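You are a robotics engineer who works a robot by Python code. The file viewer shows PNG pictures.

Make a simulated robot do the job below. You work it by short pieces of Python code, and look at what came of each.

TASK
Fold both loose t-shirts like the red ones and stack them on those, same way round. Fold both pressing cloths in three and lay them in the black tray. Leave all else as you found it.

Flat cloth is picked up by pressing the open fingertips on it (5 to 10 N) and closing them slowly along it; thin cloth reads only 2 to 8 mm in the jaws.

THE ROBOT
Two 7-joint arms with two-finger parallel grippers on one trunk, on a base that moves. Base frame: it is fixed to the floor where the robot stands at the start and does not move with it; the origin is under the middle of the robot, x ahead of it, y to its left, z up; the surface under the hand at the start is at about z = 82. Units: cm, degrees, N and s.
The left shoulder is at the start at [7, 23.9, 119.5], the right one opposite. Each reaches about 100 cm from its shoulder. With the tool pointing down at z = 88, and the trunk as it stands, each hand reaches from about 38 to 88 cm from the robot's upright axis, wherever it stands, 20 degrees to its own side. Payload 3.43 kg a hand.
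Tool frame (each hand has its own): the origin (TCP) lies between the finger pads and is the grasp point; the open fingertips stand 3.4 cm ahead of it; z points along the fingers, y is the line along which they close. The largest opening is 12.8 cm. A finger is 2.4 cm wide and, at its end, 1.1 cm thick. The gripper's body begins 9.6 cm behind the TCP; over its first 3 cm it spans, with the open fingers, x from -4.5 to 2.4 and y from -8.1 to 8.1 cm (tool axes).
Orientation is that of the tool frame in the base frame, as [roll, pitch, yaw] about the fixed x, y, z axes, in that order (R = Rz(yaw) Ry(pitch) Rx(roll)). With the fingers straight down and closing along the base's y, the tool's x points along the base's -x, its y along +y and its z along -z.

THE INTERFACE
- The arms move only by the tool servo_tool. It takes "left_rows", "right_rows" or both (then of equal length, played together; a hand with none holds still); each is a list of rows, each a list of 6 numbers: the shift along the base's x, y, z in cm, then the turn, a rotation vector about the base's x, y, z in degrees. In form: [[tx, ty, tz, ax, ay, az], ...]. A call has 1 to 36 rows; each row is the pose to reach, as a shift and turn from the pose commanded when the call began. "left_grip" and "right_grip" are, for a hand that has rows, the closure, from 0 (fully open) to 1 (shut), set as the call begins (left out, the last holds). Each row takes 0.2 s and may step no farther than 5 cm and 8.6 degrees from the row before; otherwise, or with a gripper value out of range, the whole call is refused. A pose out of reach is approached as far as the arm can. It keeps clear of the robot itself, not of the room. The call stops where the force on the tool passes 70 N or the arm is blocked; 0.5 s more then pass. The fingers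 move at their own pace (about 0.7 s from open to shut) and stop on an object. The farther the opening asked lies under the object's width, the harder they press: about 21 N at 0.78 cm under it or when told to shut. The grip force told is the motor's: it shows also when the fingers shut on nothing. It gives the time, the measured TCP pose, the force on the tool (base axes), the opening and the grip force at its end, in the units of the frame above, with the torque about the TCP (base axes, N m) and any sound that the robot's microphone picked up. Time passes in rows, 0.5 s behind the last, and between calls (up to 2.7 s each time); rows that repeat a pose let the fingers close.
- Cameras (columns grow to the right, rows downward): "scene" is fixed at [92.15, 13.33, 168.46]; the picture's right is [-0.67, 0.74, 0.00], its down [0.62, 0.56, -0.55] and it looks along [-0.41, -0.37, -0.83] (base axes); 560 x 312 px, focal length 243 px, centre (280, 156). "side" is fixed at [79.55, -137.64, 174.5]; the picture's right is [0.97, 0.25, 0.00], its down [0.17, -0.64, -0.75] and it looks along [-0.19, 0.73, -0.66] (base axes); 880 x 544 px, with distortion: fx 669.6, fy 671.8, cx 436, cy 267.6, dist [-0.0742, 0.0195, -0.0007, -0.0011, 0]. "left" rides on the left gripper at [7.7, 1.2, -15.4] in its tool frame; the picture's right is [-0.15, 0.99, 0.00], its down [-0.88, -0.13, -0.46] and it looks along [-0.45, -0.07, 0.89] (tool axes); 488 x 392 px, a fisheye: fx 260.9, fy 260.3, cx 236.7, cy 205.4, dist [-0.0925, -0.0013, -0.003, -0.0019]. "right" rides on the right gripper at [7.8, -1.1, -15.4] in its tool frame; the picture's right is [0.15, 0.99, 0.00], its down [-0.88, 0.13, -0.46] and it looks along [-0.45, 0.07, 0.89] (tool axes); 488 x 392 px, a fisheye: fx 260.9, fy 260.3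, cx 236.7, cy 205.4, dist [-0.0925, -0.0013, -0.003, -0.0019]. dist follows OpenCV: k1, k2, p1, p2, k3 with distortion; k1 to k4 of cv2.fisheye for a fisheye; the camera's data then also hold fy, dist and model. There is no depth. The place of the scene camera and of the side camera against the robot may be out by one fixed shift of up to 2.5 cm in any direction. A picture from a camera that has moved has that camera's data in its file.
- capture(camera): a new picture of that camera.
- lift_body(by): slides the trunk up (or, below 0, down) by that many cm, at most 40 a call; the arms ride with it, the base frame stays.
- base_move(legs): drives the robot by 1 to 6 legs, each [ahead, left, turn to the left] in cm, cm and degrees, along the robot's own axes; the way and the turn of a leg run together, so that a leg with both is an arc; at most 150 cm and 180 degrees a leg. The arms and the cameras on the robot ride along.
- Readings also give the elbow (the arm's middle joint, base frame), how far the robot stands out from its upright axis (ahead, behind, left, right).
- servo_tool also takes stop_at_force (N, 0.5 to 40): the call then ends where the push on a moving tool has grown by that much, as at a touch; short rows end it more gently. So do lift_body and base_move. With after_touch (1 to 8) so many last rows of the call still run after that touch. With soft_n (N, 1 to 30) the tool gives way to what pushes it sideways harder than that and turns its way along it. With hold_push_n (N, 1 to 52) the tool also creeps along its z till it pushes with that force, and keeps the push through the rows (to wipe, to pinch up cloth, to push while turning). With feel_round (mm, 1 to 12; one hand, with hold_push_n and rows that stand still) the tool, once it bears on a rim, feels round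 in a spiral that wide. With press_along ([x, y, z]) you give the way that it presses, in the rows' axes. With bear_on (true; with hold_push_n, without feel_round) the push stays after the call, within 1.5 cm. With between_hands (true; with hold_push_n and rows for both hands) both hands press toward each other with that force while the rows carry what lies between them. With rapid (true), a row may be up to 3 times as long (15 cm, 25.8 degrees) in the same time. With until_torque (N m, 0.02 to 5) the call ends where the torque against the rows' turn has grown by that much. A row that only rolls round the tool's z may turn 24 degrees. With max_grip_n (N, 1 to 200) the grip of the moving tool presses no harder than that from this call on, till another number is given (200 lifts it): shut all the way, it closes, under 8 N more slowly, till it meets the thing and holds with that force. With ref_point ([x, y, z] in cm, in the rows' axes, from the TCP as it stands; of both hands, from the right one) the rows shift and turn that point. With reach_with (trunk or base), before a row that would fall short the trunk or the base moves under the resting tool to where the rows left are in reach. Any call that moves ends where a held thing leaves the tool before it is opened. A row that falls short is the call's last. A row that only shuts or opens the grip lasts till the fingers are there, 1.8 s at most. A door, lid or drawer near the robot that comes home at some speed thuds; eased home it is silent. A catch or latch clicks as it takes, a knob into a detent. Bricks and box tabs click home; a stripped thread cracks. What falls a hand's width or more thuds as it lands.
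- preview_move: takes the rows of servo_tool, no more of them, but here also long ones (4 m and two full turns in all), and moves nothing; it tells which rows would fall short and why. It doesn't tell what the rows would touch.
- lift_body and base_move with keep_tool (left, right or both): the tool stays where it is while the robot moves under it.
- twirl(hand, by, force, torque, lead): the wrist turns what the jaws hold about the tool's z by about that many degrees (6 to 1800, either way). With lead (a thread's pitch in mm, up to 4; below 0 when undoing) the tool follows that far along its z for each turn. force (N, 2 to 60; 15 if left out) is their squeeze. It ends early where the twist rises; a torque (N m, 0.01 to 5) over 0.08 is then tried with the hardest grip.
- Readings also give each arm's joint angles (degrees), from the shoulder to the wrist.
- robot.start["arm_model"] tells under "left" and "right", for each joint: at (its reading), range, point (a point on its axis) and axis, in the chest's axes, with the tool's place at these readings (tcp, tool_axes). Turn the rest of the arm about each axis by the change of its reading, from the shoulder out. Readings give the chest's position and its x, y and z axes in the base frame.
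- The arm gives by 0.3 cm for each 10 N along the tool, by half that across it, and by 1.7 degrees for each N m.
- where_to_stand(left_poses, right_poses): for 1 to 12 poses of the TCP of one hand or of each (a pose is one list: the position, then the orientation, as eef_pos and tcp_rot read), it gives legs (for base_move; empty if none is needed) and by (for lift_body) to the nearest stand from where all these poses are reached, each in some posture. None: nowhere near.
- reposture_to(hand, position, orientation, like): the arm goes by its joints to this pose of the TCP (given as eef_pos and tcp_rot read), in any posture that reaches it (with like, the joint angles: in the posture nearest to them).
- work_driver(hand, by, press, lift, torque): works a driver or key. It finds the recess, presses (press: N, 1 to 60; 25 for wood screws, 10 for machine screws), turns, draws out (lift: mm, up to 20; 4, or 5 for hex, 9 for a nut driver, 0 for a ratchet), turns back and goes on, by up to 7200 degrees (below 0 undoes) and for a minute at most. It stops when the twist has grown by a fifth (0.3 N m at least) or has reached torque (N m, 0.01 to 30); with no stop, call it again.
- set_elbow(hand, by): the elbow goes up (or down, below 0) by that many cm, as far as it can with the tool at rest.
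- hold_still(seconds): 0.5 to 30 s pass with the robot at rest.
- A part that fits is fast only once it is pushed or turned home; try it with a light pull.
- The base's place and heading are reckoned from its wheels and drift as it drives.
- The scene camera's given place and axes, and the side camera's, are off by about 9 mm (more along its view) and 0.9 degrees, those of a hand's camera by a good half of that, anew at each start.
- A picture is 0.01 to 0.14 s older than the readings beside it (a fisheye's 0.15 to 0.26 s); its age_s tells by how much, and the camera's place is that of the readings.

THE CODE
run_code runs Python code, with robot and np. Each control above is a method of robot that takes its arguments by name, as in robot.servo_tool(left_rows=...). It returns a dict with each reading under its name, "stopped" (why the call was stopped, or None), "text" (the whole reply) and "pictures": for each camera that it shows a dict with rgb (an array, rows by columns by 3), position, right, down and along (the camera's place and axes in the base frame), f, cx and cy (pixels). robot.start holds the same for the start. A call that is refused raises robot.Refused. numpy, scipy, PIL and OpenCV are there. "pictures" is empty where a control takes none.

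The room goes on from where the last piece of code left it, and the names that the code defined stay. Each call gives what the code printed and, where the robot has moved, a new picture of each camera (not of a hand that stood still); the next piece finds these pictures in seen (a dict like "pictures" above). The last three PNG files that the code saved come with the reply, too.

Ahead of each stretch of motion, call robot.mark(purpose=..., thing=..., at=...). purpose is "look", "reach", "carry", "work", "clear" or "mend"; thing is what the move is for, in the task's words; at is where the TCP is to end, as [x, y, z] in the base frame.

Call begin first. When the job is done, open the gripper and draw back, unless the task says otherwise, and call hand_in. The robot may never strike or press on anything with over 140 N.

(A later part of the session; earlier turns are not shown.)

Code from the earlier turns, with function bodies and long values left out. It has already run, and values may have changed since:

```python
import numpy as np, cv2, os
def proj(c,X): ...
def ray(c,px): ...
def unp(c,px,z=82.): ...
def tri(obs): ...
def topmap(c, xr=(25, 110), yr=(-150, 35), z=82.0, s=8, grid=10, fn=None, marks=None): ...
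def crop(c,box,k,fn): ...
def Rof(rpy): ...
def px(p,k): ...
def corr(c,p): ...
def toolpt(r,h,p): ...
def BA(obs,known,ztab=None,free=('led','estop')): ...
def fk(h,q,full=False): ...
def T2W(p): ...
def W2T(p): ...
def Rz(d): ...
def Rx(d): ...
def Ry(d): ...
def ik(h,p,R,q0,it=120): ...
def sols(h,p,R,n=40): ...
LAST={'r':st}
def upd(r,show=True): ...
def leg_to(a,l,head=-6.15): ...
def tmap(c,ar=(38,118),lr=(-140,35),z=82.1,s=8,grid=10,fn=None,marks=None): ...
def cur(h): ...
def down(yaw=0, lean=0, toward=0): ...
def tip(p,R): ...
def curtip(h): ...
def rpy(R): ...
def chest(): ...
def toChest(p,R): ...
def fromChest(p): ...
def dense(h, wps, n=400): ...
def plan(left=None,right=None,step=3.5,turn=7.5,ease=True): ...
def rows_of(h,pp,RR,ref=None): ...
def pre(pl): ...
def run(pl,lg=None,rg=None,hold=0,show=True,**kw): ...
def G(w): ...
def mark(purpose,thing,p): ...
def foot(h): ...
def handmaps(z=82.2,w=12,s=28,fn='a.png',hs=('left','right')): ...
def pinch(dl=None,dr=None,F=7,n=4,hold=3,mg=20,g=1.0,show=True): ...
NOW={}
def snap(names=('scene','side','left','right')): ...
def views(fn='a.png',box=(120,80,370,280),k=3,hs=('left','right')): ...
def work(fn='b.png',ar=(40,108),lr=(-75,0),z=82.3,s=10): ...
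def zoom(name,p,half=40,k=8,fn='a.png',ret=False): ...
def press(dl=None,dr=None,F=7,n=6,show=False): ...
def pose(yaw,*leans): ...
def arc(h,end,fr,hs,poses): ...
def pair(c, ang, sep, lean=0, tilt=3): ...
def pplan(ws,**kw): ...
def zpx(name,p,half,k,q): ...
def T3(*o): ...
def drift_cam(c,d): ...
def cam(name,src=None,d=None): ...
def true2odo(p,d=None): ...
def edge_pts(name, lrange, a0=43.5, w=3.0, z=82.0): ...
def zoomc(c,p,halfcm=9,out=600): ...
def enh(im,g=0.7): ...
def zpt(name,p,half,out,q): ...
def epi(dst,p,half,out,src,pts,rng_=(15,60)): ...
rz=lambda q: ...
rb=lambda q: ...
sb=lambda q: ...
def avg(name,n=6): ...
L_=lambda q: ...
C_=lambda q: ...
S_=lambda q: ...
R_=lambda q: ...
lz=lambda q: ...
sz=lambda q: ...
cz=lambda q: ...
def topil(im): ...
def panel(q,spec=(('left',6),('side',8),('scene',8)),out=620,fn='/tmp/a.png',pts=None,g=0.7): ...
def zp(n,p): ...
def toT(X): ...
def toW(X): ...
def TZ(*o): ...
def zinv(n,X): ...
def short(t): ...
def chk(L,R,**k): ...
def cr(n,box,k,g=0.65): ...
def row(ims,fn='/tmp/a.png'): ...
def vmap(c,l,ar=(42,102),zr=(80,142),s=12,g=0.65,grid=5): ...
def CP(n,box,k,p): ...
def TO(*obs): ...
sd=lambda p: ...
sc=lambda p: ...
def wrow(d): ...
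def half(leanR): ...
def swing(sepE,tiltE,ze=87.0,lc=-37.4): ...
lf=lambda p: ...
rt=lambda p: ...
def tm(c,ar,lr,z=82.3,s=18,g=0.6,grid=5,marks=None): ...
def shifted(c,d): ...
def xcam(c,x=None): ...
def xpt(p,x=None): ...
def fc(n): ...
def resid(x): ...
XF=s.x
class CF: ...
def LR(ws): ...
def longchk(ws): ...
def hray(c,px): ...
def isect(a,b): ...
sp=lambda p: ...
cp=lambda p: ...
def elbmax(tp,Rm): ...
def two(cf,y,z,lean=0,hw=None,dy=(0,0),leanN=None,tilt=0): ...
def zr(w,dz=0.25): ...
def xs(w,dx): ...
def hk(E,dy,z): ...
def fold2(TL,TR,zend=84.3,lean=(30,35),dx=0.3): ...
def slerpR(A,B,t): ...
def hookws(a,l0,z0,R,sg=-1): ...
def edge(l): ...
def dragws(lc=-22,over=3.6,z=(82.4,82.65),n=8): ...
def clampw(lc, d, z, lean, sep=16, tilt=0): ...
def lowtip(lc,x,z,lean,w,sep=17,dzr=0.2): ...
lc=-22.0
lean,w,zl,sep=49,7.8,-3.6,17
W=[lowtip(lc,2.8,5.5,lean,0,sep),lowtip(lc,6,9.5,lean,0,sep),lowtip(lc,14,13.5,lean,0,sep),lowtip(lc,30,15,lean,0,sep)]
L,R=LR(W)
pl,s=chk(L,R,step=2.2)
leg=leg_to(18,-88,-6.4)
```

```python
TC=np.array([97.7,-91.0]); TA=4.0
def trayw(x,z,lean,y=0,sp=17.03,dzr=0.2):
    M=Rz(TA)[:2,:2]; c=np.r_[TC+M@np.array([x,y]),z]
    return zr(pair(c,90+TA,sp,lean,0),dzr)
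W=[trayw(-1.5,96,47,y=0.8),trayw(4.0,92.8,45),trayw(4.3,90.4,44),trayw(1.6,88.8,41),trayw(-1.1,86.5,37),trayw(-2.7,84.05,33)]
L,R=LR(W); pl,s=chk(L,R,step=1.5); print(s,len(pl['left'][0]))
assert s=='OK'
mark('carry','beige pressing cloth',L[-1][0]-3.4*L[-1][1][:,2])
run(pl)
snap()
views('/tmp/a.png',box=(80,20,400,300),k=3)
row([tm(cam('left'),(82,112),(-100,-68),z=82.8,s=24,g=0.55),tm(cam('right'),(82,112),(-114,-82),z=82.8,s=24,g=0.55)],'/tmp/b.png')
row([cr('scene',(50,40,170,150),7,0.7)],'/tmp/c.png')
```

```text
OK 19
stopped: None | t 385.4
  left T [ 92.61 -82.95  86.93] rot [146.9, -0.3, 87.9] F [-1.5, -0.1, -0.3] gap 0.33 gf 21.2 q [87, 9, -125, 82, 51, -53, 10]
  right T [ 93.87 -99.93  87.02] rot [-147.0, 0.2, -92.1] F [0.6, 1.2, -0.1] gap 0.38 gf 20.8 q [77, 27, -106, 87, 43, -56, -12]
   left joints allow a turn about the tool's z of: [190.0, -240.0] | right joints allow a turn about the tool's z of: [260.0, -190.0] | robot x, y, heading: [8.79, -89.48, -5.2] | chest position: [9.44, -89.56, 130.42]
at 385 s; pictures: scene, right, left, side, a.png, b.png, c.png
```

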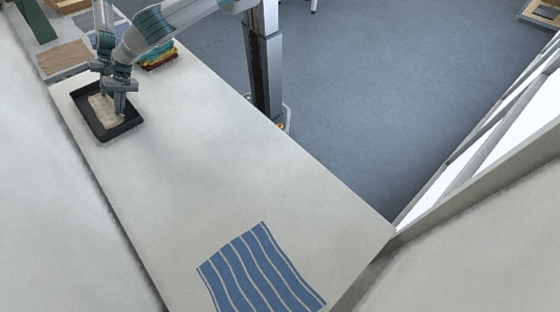

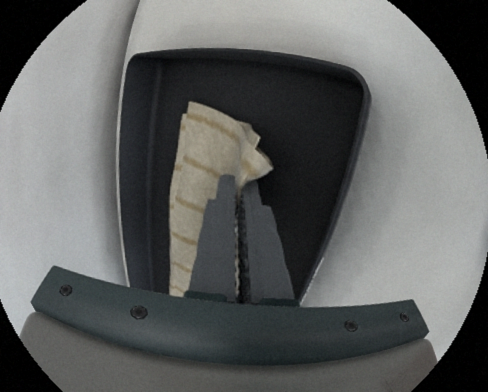

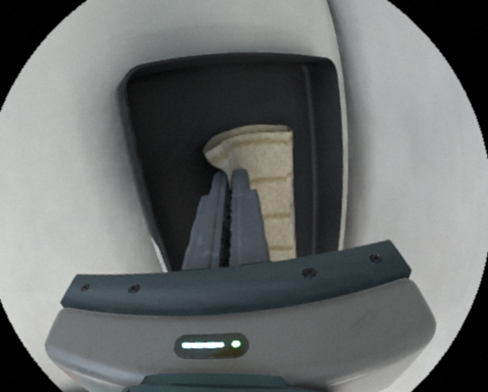

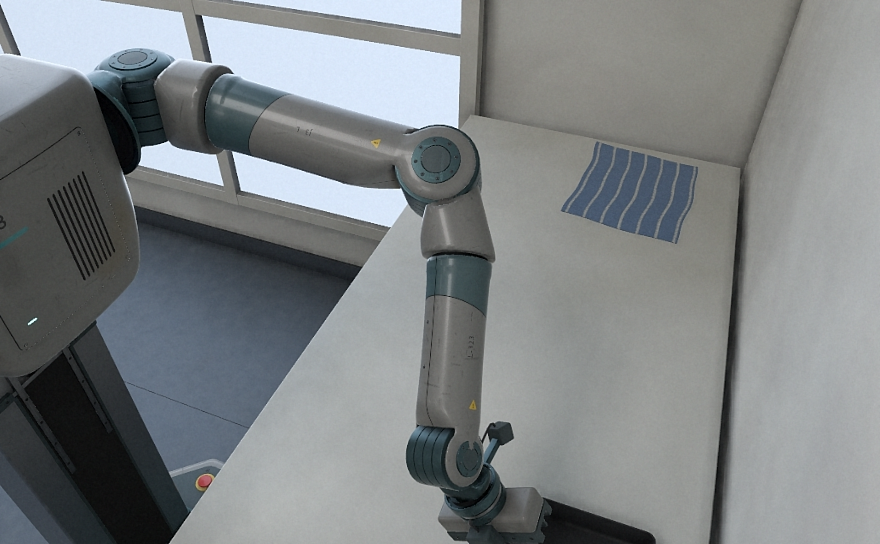

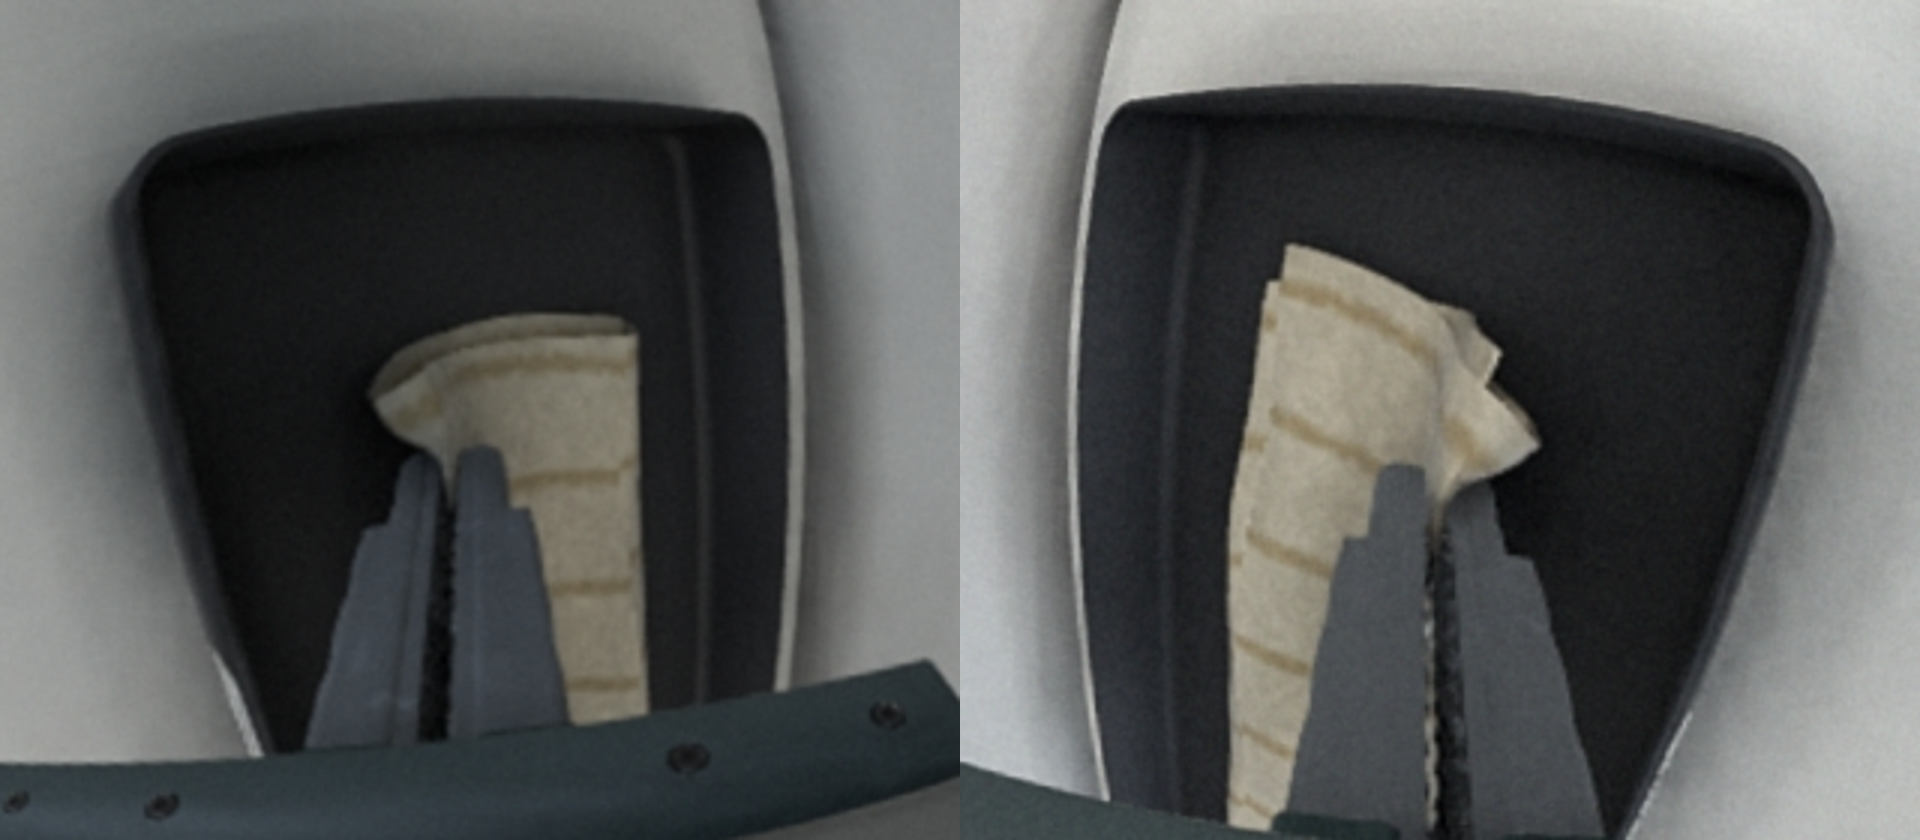

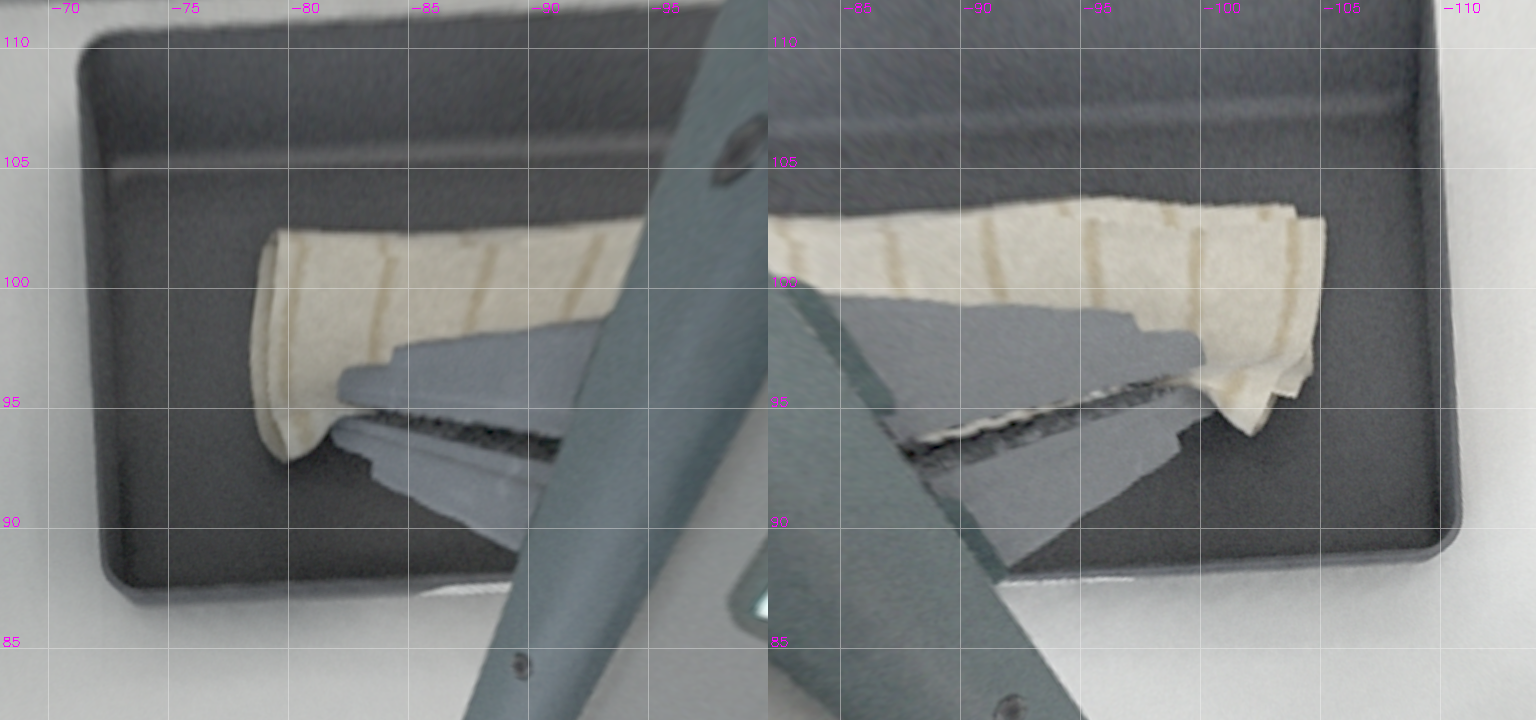

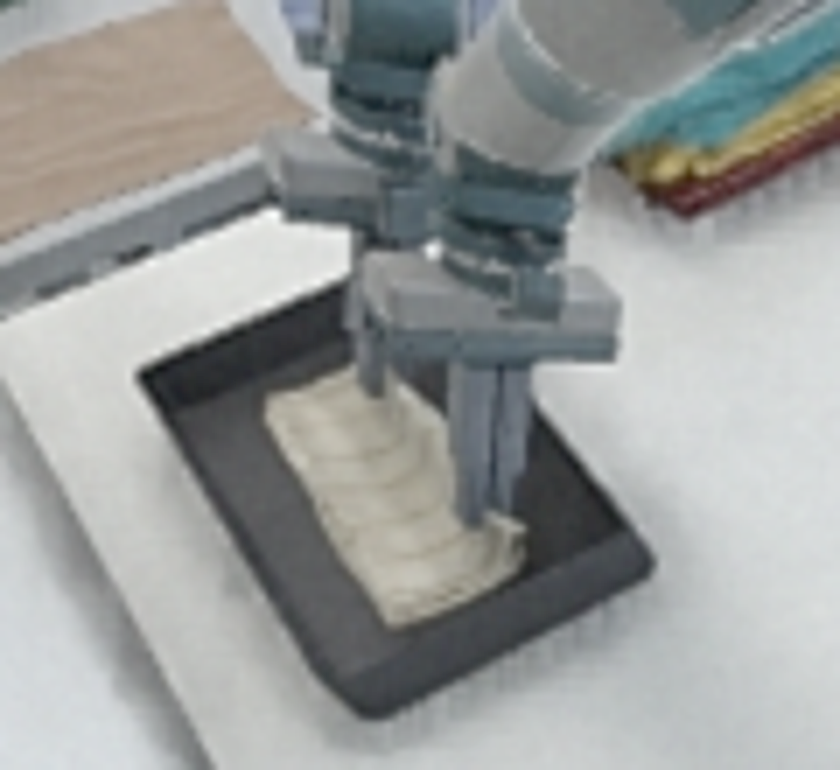

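```python
W=[trayw(-2.75,84.1,33),trayw(-3.3,84.7,32),trayw(-4.5,86.4,29),trayw(-5.6,88.8,26),trayw(-8,95,18)]
L,R=LR(W); pl,s=chk(L,R,step=1.5); print(s,len(pl['left'][0]))
assert s=='OK'
for h in pl:
    p,Rm=pl[h]; pl[h]=(np.r_[[cur(h)[0]],p],np.r_[[cur(h)[1]],Rm])
mark('clear','beige pressing cloth',L[-1][0]-3.4*L[-1][1][:,2])
run(pl,lg=G(2.2),rg=G(2.2))
snap()
views('/tmp/a.png',box=(80,20,400,300),k=3)
row([tm(cam('left'),(82,112),(-100,-68),z=82.8,s=24,g=0.55),tm(cam('right'),(82,112),(-114,-82),z=82.8,s=24,g=0.55)],'/tmp/b.png')
row([cr('scene',(50,40,190,150),7,0.7)],'/tmp/c.png')
```

```text
OK 10
stopped: None | t 388.3
  left T [ 88.1  -83.16  98.16] rot [162.2, 0.2, 87.9] F [-0.5, 0.6, -0.2] gap 2.23 gf 0.0 q [99, 13, -118, 89, 80, -60, -7]
  right T [  89.17 -100.15   98.46] rot [-162.0, -0.1, -92.0] F [0.2, 0.5, 0.0] gap 2.17 gf 0.0 q [89, 29, -103, 94, 71, -69, -23]
   left joints allow a turn about the tool's z of: [160.0, -180.0] | right joints allow a turn about the tool's z of: [240.0, -150.0] | robot x, y, heading: [8.79, -89.48, -5.2] | chest position: [9.4, -89.57, 130.29]
at 388 s; pictures: scene, right, left, side, a.png, b.png, c.png
```

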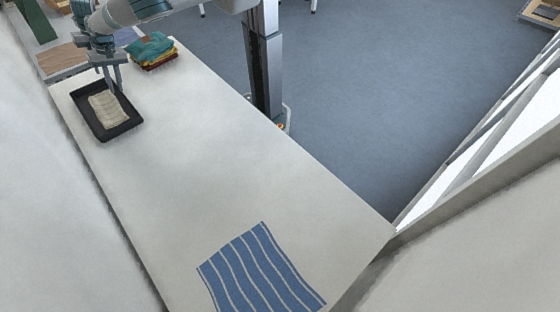

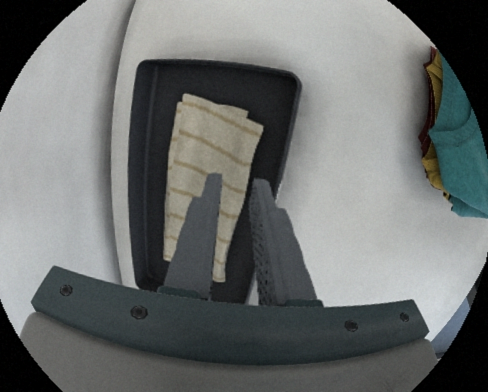

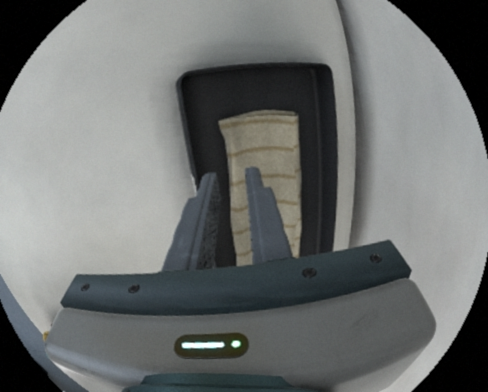

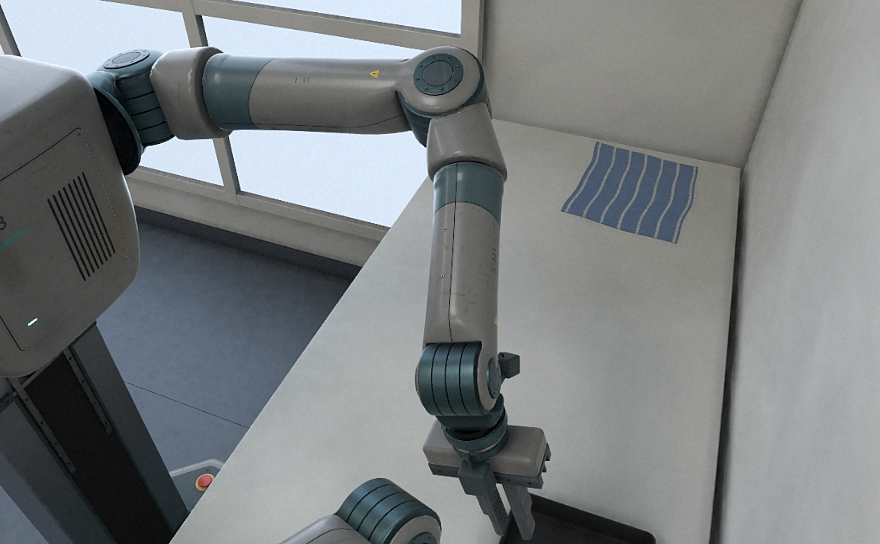

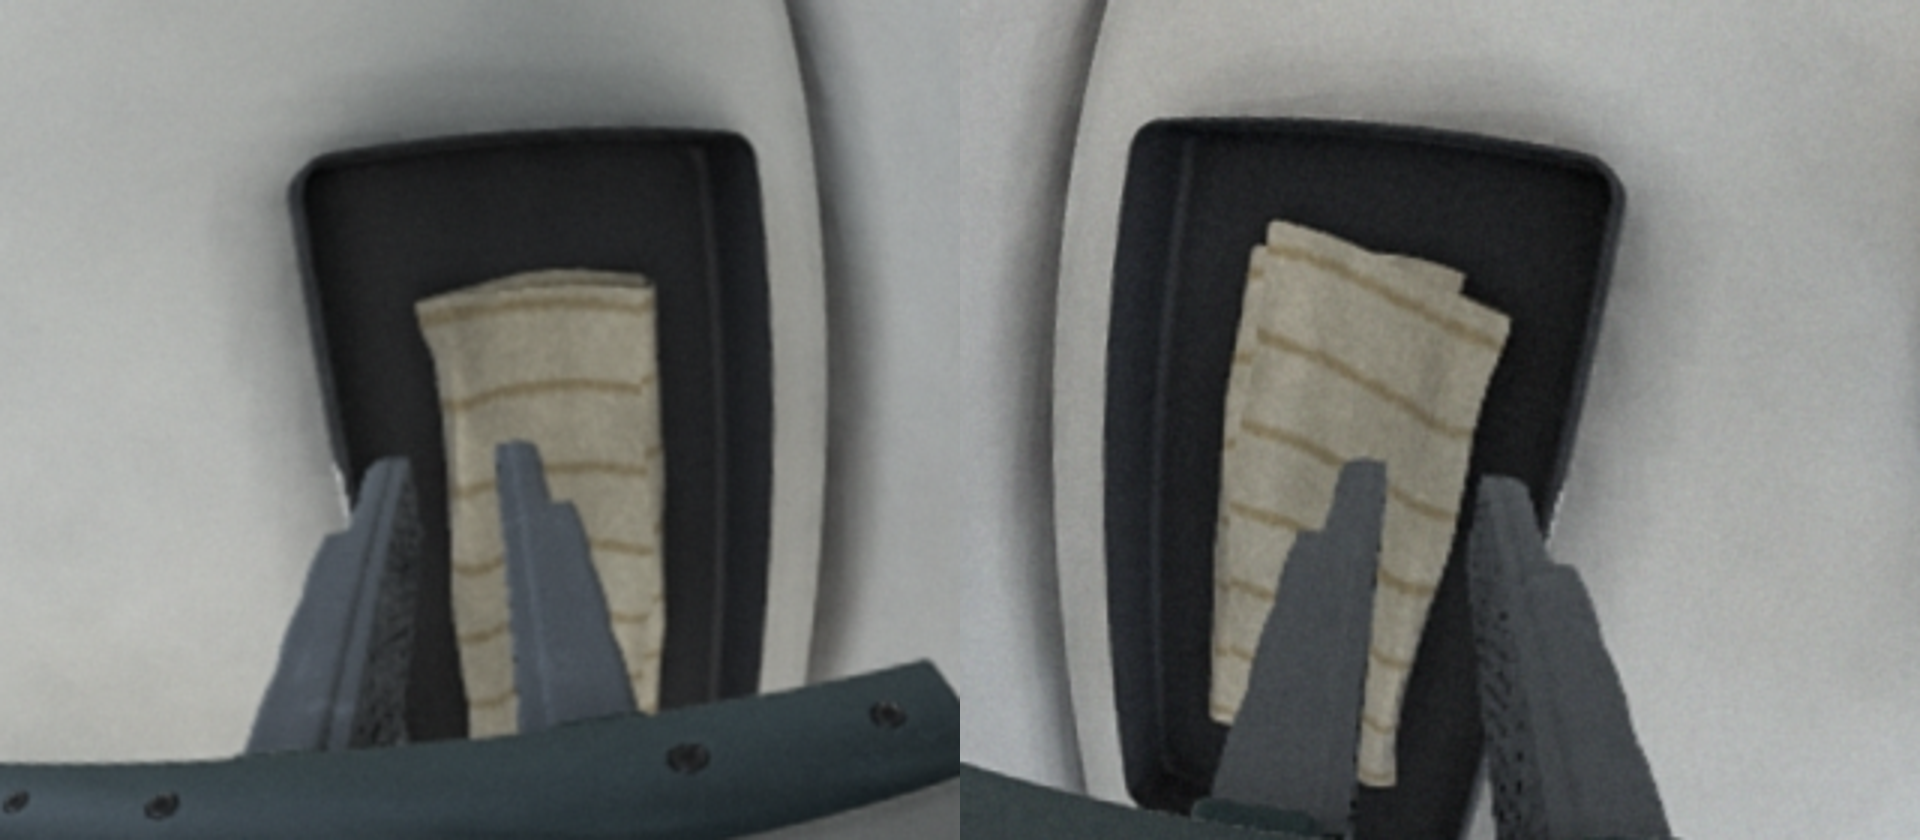

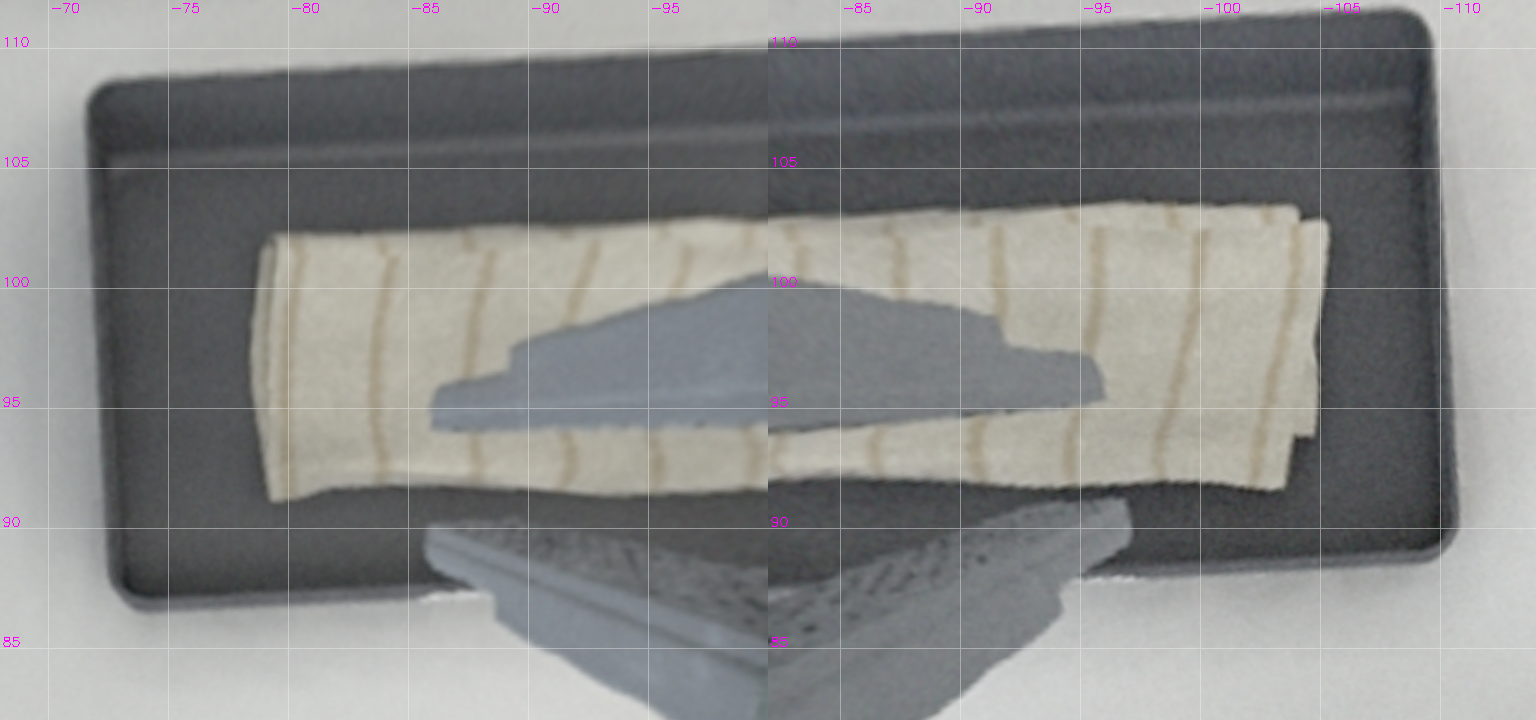

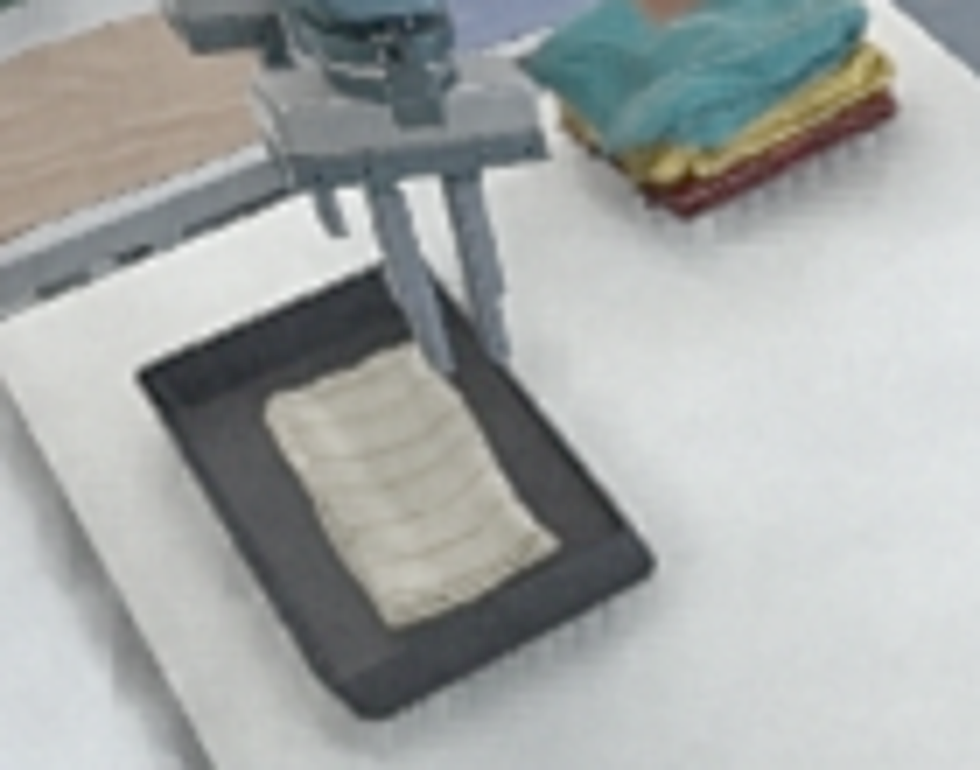

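```python
TR0={k:dict(v) for k,v in NOW.items()}
print(toT(LAST['r']['left_elbow']),LAST['r']['stands out'])
leg=leg_to(23.5,-21.5,-5.5); print(leg)
mark('reach','blue pressing cloth',(93,-17,98))
r=upd(robot.base_move(legs=[leg]))
snap()
print(curtip('left')[0],curtip('right')[0],toT(LAST['r']['left_elbow']))
row([tm(cam('left'),(66,116),(-16,24),z=82.1,s=16,g=0.7),tm(fc('side'),(66,116),(-16,40),z=82.1,s=16,g=0.7)],'/tmp/a.png')
```

```text
[ 66.78026206 -55.96781753 135.2       ] [74.0, 30.0, 39.0, 50.0]
[6.102751995802173, 66.44468453180298, -0.2999999999999998]
stopped: None | t 392.2
  left T [ 92.65 -14.04  98.2 ] rot [162.2, 0.1, 88.4] F [-0.6, 0.1, -0.4] gap 2.23 gf 0.2 q [99, 13, -118, 89, 80, -60, -7]
  right T [ 93.91 -31.03  98.45] rot [-162.0, -0.1, -91.5] F [0.0, 1.2, 0.4] gap 2.17 gf 0.0 q [89, 29, -103, 94, 71, -69, -23]
   robot x, y, heading: [20.54, -21.76, -4.4] | chest position: [21.35, -21.97, 130.29]
[ 93.68336726 -13.95853883  94.962765  ] [ 94.96216433 -30.94779122  95.21641277] [ 71.11725413  12.9936971  135.2       ]
at 392 s; pictures: scene, right, left, side, a.png
```

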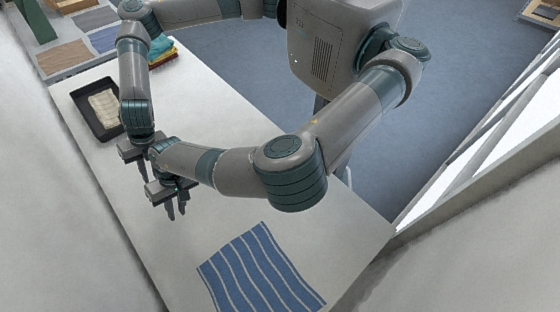

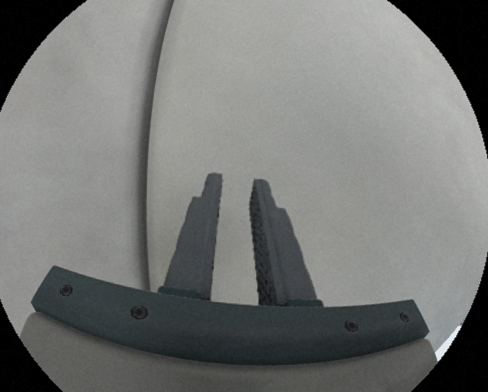

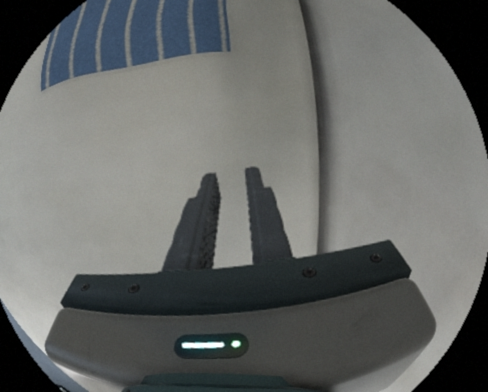

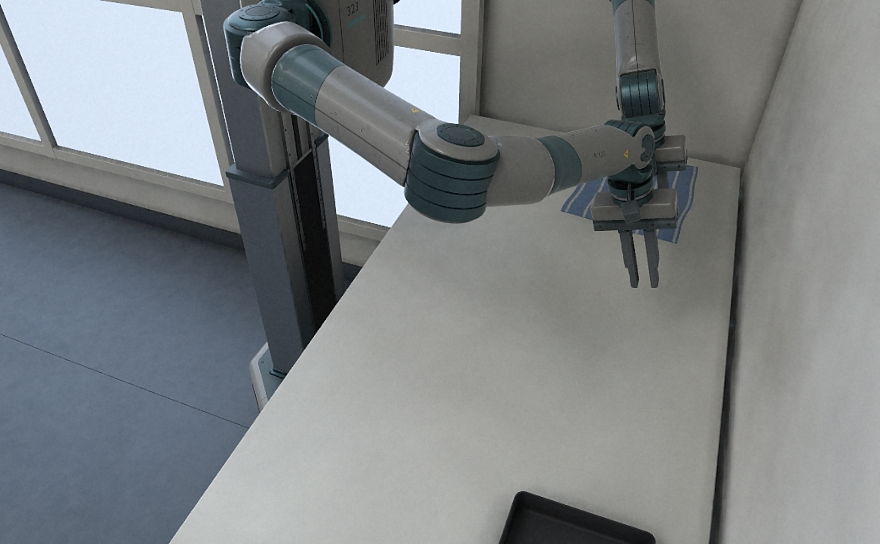

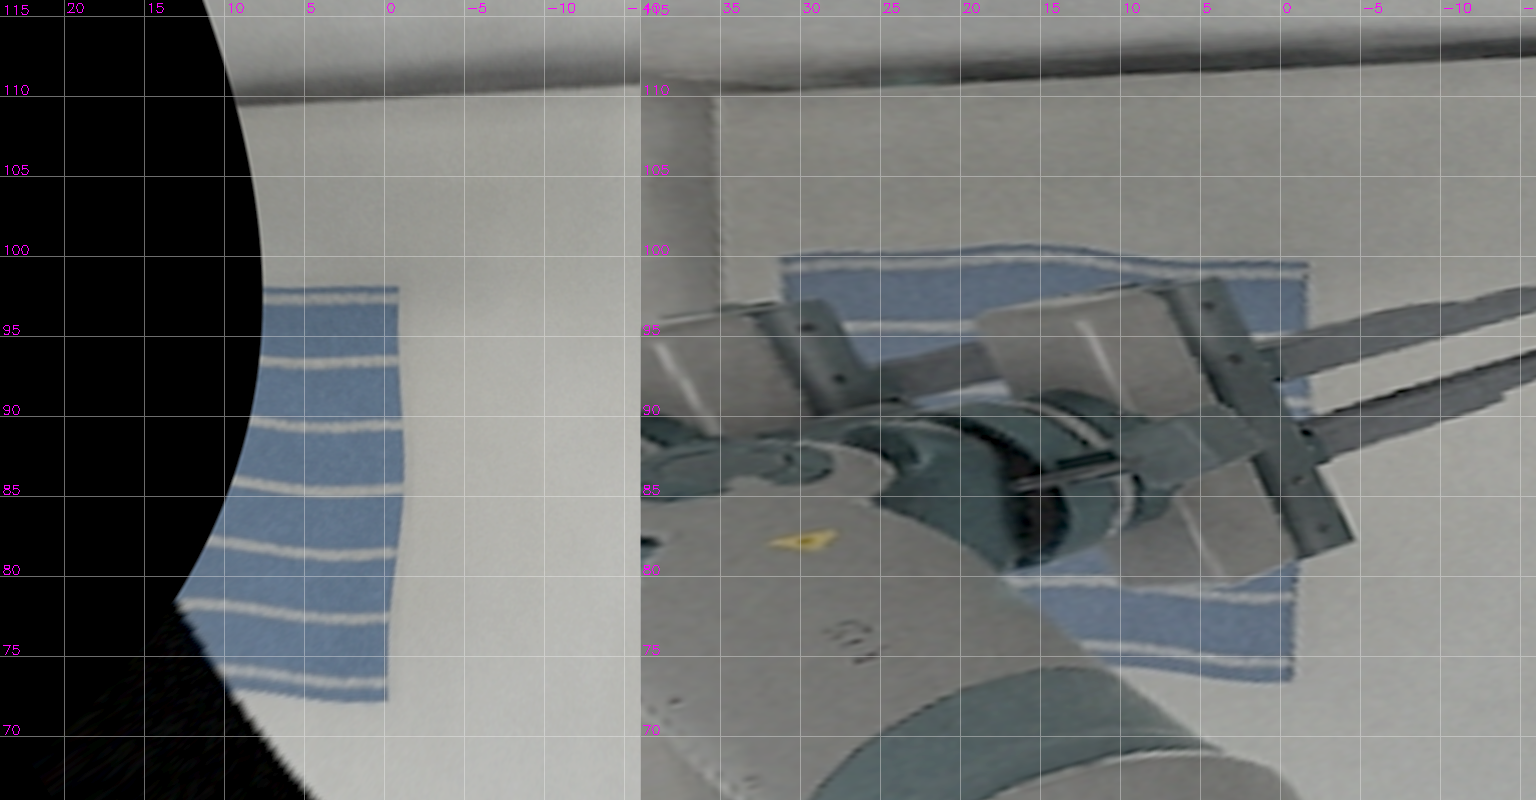

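```python
old=np.array([[99.5,-1.75],[73.4,-0.7]]); new=np.array([[98.05,-0.9],[72.2,-0.25]])
def refit(old,new,drot):
    c=np.array([60,-20.]); M0=Rz(XF[2])[:2,:2]; tr=(old-c-np.array(XF[:2]))@M0+c
    ro=XF[2]+drot; M=Rz(ro)[:2,:2]; sh=(new-((tr-c)@M.T+c)).mean(0); return [sh[0],sh[1],ro]
XF=refit(old,new,0.8); print(XF)
tm(fc('scene'),(66,116),(-16,40),z=82.1,s=16,g=0.7).save('/tmp/a.png')
cf=CF(np.array([85.12,-0.57]),-1.3); HW=11.5
hov=two(cf,2.8,84.5)
mid=((np.array([95,-6,91.]),pose(-135,(6,180))),(np.array([80,-16,91.]),pose(47,(6,180))))
L,R=LR([mid,hov]); pl,s=chk(L,R,step=3.2,turn=8); print(s,len(pl['left'][0])); print([elbmax(*w) for w in L])
print(longchk([mid,hov,two(cf,2.8,82.2)]))
```

```text
[np.float64(-2.7462846744155485), np.float64(2.0167409382883763), np.float64(3.378523674728478)]
OK 15
[(array([ 69.4,  18.6, 122.4]), np.float64(64.8)), (array([ 68.6,  19.1, 119.4]), np.float64(69.8))]
OK
at 392 s; pictures: scene, side, a.png
```

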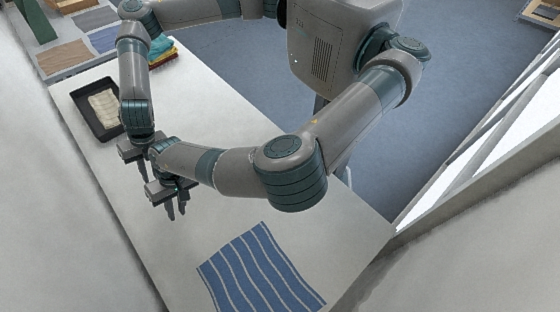

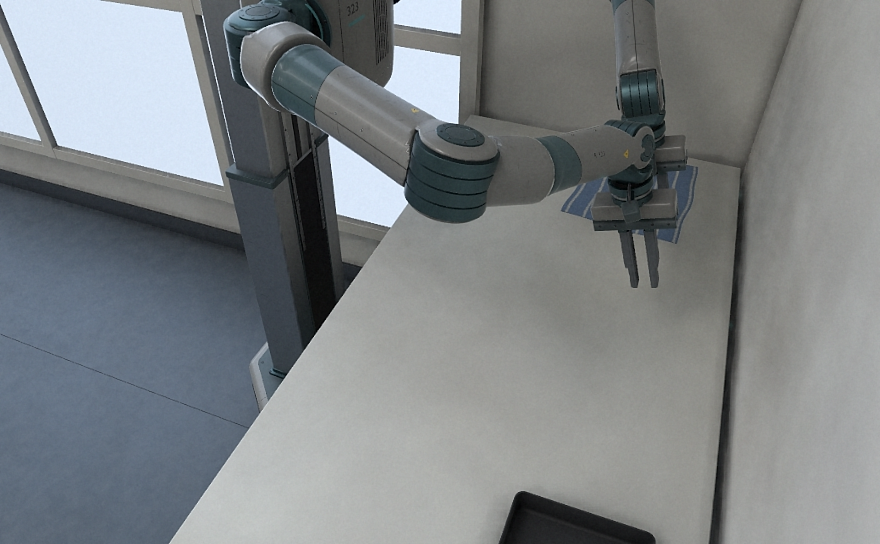

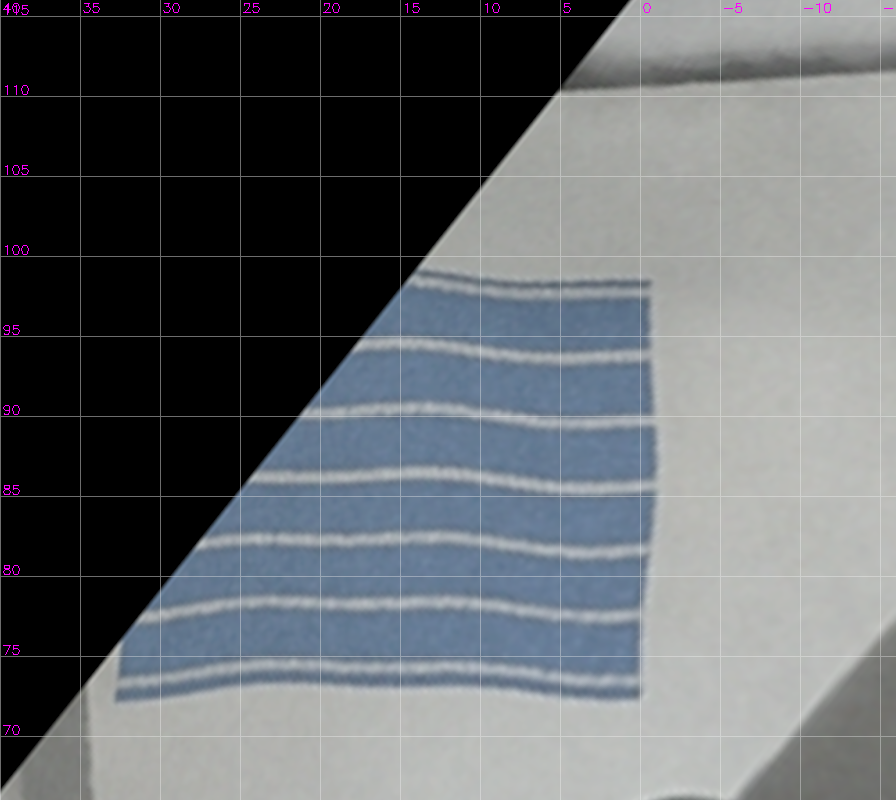

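```python
cf1=CF(cf.p(-3.5,2.8-30.5,0)[:2],-1.3)
F1=[(0.4,83.6,7,7),(2.2,85.7,20,18),(5.9,86.8,32,28),(9.2,85.6,39,33),(10.7,84.1,41,34)]
ws=[mid,hov,two(cf,2.8,82.2),two(cf1,15,82.8),two(cf1,0,82.8)]+[two(cf1,y,z,a,leanN=b) for y,z,a,b in F1]+[two(cf1,12,85),two(cf1,20,83),two(cf1,25.5,82.2),two(cf1,18,87,-24,leanN=-28),two(cf1,11,84.3,-30,leanN=-35),two(cf1,5,83)]
print(longchk(ws)); print([(list(elbmax(*w[0])[0])[1],elbmax(*w[0])[1]) for w in ws])
L,R=LR([mid,zr(two(cf,2.8,84.0))]); pl,s=chk(L,R,step=3.2,turn=8); assert s=='OK'
mark('reach','blue pressing cloth',L[-1][0]+np.array([0,0,3.4]))
run(pl,lg=G(4.6),rg=G(4.6))
print(toT(LAST['r']['left_elbow']))
snap()
handmaps(z=82.15,w=9,s=38,fn='/tmp/a.png')
```

```text
OK
[(np.float64(18.6), np.float64(64.8)), (np.float64(19.1), np.float64(69.8)), (np.float64(18.3), np.float64(70.4)), (np.float64(10.5), np.float64(69.0)), (np.float64(-5.0), np.float64(74.1)), (np.float64(-0.4), np.float64(72.4)), (np.float64(7.6), np.float64(69.6)), (np.float64(14.7), np.float64(67.9)), (np.float64(18.1), np.float64(68.2)), (np.float64(18.9), np.float64(68.8)), (np.float64(8.4), np.float64(69.1)), (np.float64(14.6), np.float64(67.9)), (np.float64(18.4), np.float64(67.4)), (np.float64(3.5), np.float64(70.8)), (np.float64(-9.8), np.float64(75.8)), (np.float64(0.9), np.float64(72.0))]
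stopped: None | t 396.5
  left T [96.71  2.11 87.4 ] rot [179.9, 0.2, -7.1] F [0.3, -0.5, -0.1] gap 4.63 gf 0.1 q [85, 20, -114, 60, 99, -65, -144]
  right T [73.62  2.58 87.74] rot [-179.9, -0.3, 172.7] F [-0.1, 0.2, -0.5] gap 4.58 gf 0.0 q [70, -11, -94, 74, 71, -84, 90]
   left joints allow a turn about the tool's z of: [20.0, -320.0] | right joints allow a turn about the tool's z of: [100.0, -260.0] | robot x, y, heading: [20.54, -21.75, -4.4] | chest position: [21.35, -21.62, 130.28]
[ 69.77548632  17.97864034 125.1       ]
at 397 s; pictures: scene, right, left, side, a.png
```

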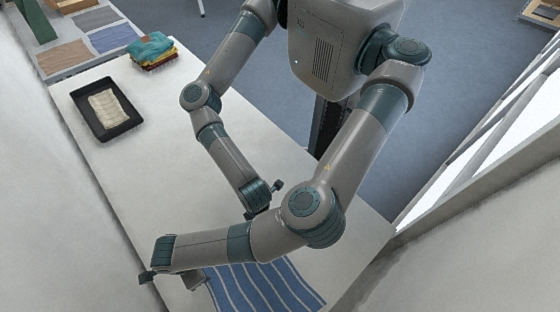

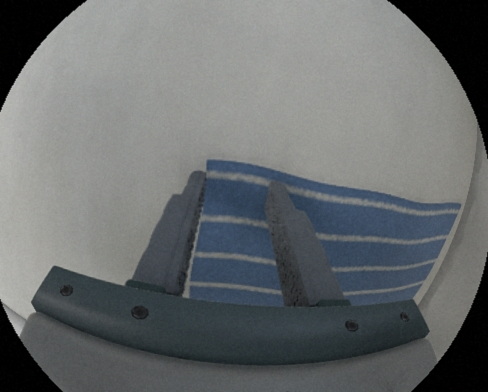

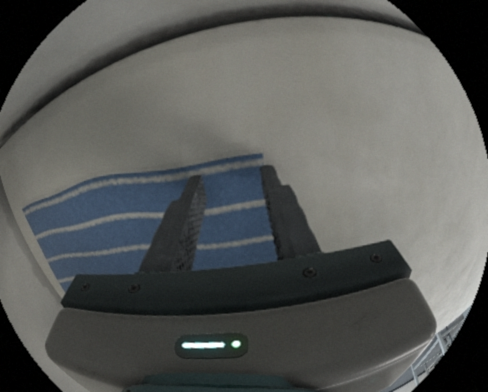

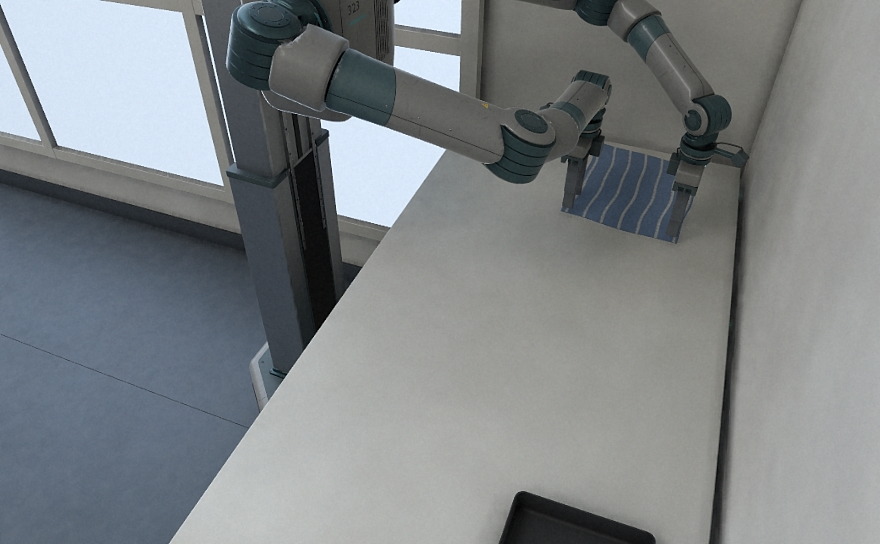

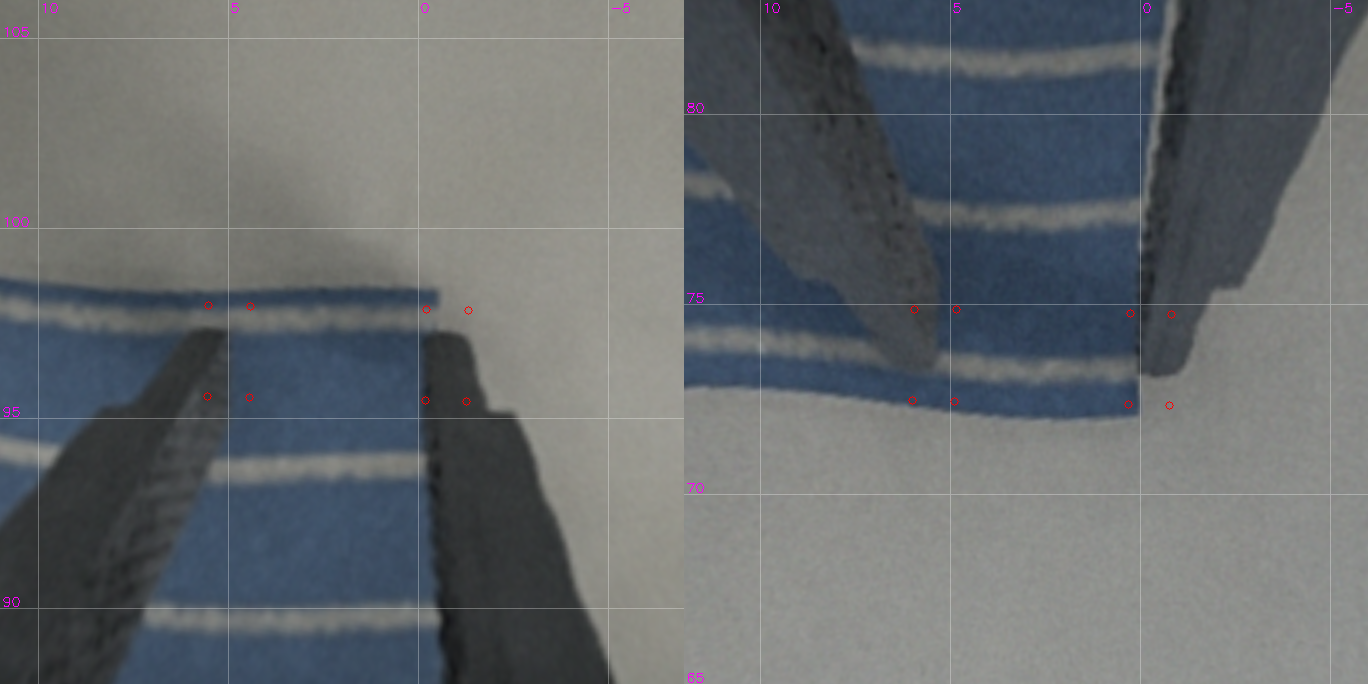

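```python
(pL,RL),(pR,RR)=curtip('left'),curtip('right')
L=[(np.array([pL[0]+0.22,pL[1]+0.18,82.7]),pose(-181.3))]; R=[(np.array([pR[0]-0.1,pR[1]+0.26,82.97]),pose(-1.3))]
pl,s=chk(L,R,step=0.8); assert s=='OK'
mark('reach','blue pressing cloth',L[0][0]+np.array([0,0,2.9]))
run(pl,show=False)
r=press((0,0),(0,0),F=8,n=5,show=True)
r=pinch((0,0,0),(0,0,0),F=8,n=4,hold=3,mg=15)
snap()
views('/tmp/a.png',box=(100,60,380,300),k=3)
handmaps(z=82.15,w=9,s=38,fn='/tmp/b.png')
```

```text
stopped: None | t 398.9
  left T [96.87  2.2  85.51] rot [-179.9, 0.0, -7.6] F [-0.8, 1.1, 10.1] gap 4.63 gf 0.2 q [82, 19, -114, 57, 98, -64, -146]
  right T [73.55  2.83 85.82] rot [179.9, 0.5, 172.2] F [1.6, 0.0, 9.4] gap 4.58 gf 0.1 q [68, -11, -95, 72, 69, -83, 90]
   left joints allow a turn about the tool's z of: [20.0, -320.0] | right joints allow a turn about the tool's z of: [100.0, -260.0] | robot x, y, heading: [20.54, -21.74, -4.4] | chest position: [21.1, -21.65, 130.32]
stopped: None | t 402.1
  left T [96.9   2.21 85.52] rot [179.8, -0.1, -7.7] F [-0.2, -0.2, 7.6] gap 0.27 gf 13.4 q [82, 19, -113, 57, 98, -64, -146]
  right T [73.52  2.87 85.83] rot [-180.0, 0.4, 172.3] F [0.7, 0.1, 8.1] gap 0.27 gf 13.2 q [68, -11, -95, 73, 69, -83, 89]
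   left joints allow a turn about the tool's z of: [20.0, -320.0] | right joints allow a turn about the tool's z of: [100.0, -260.0] | robot x, y, heading: [20.54, -21.75, -4.4] | chest position: [21.17, -21.64, 130.29]
at 402 s; pictures: scene, right, left, side, a.png, b.png
```

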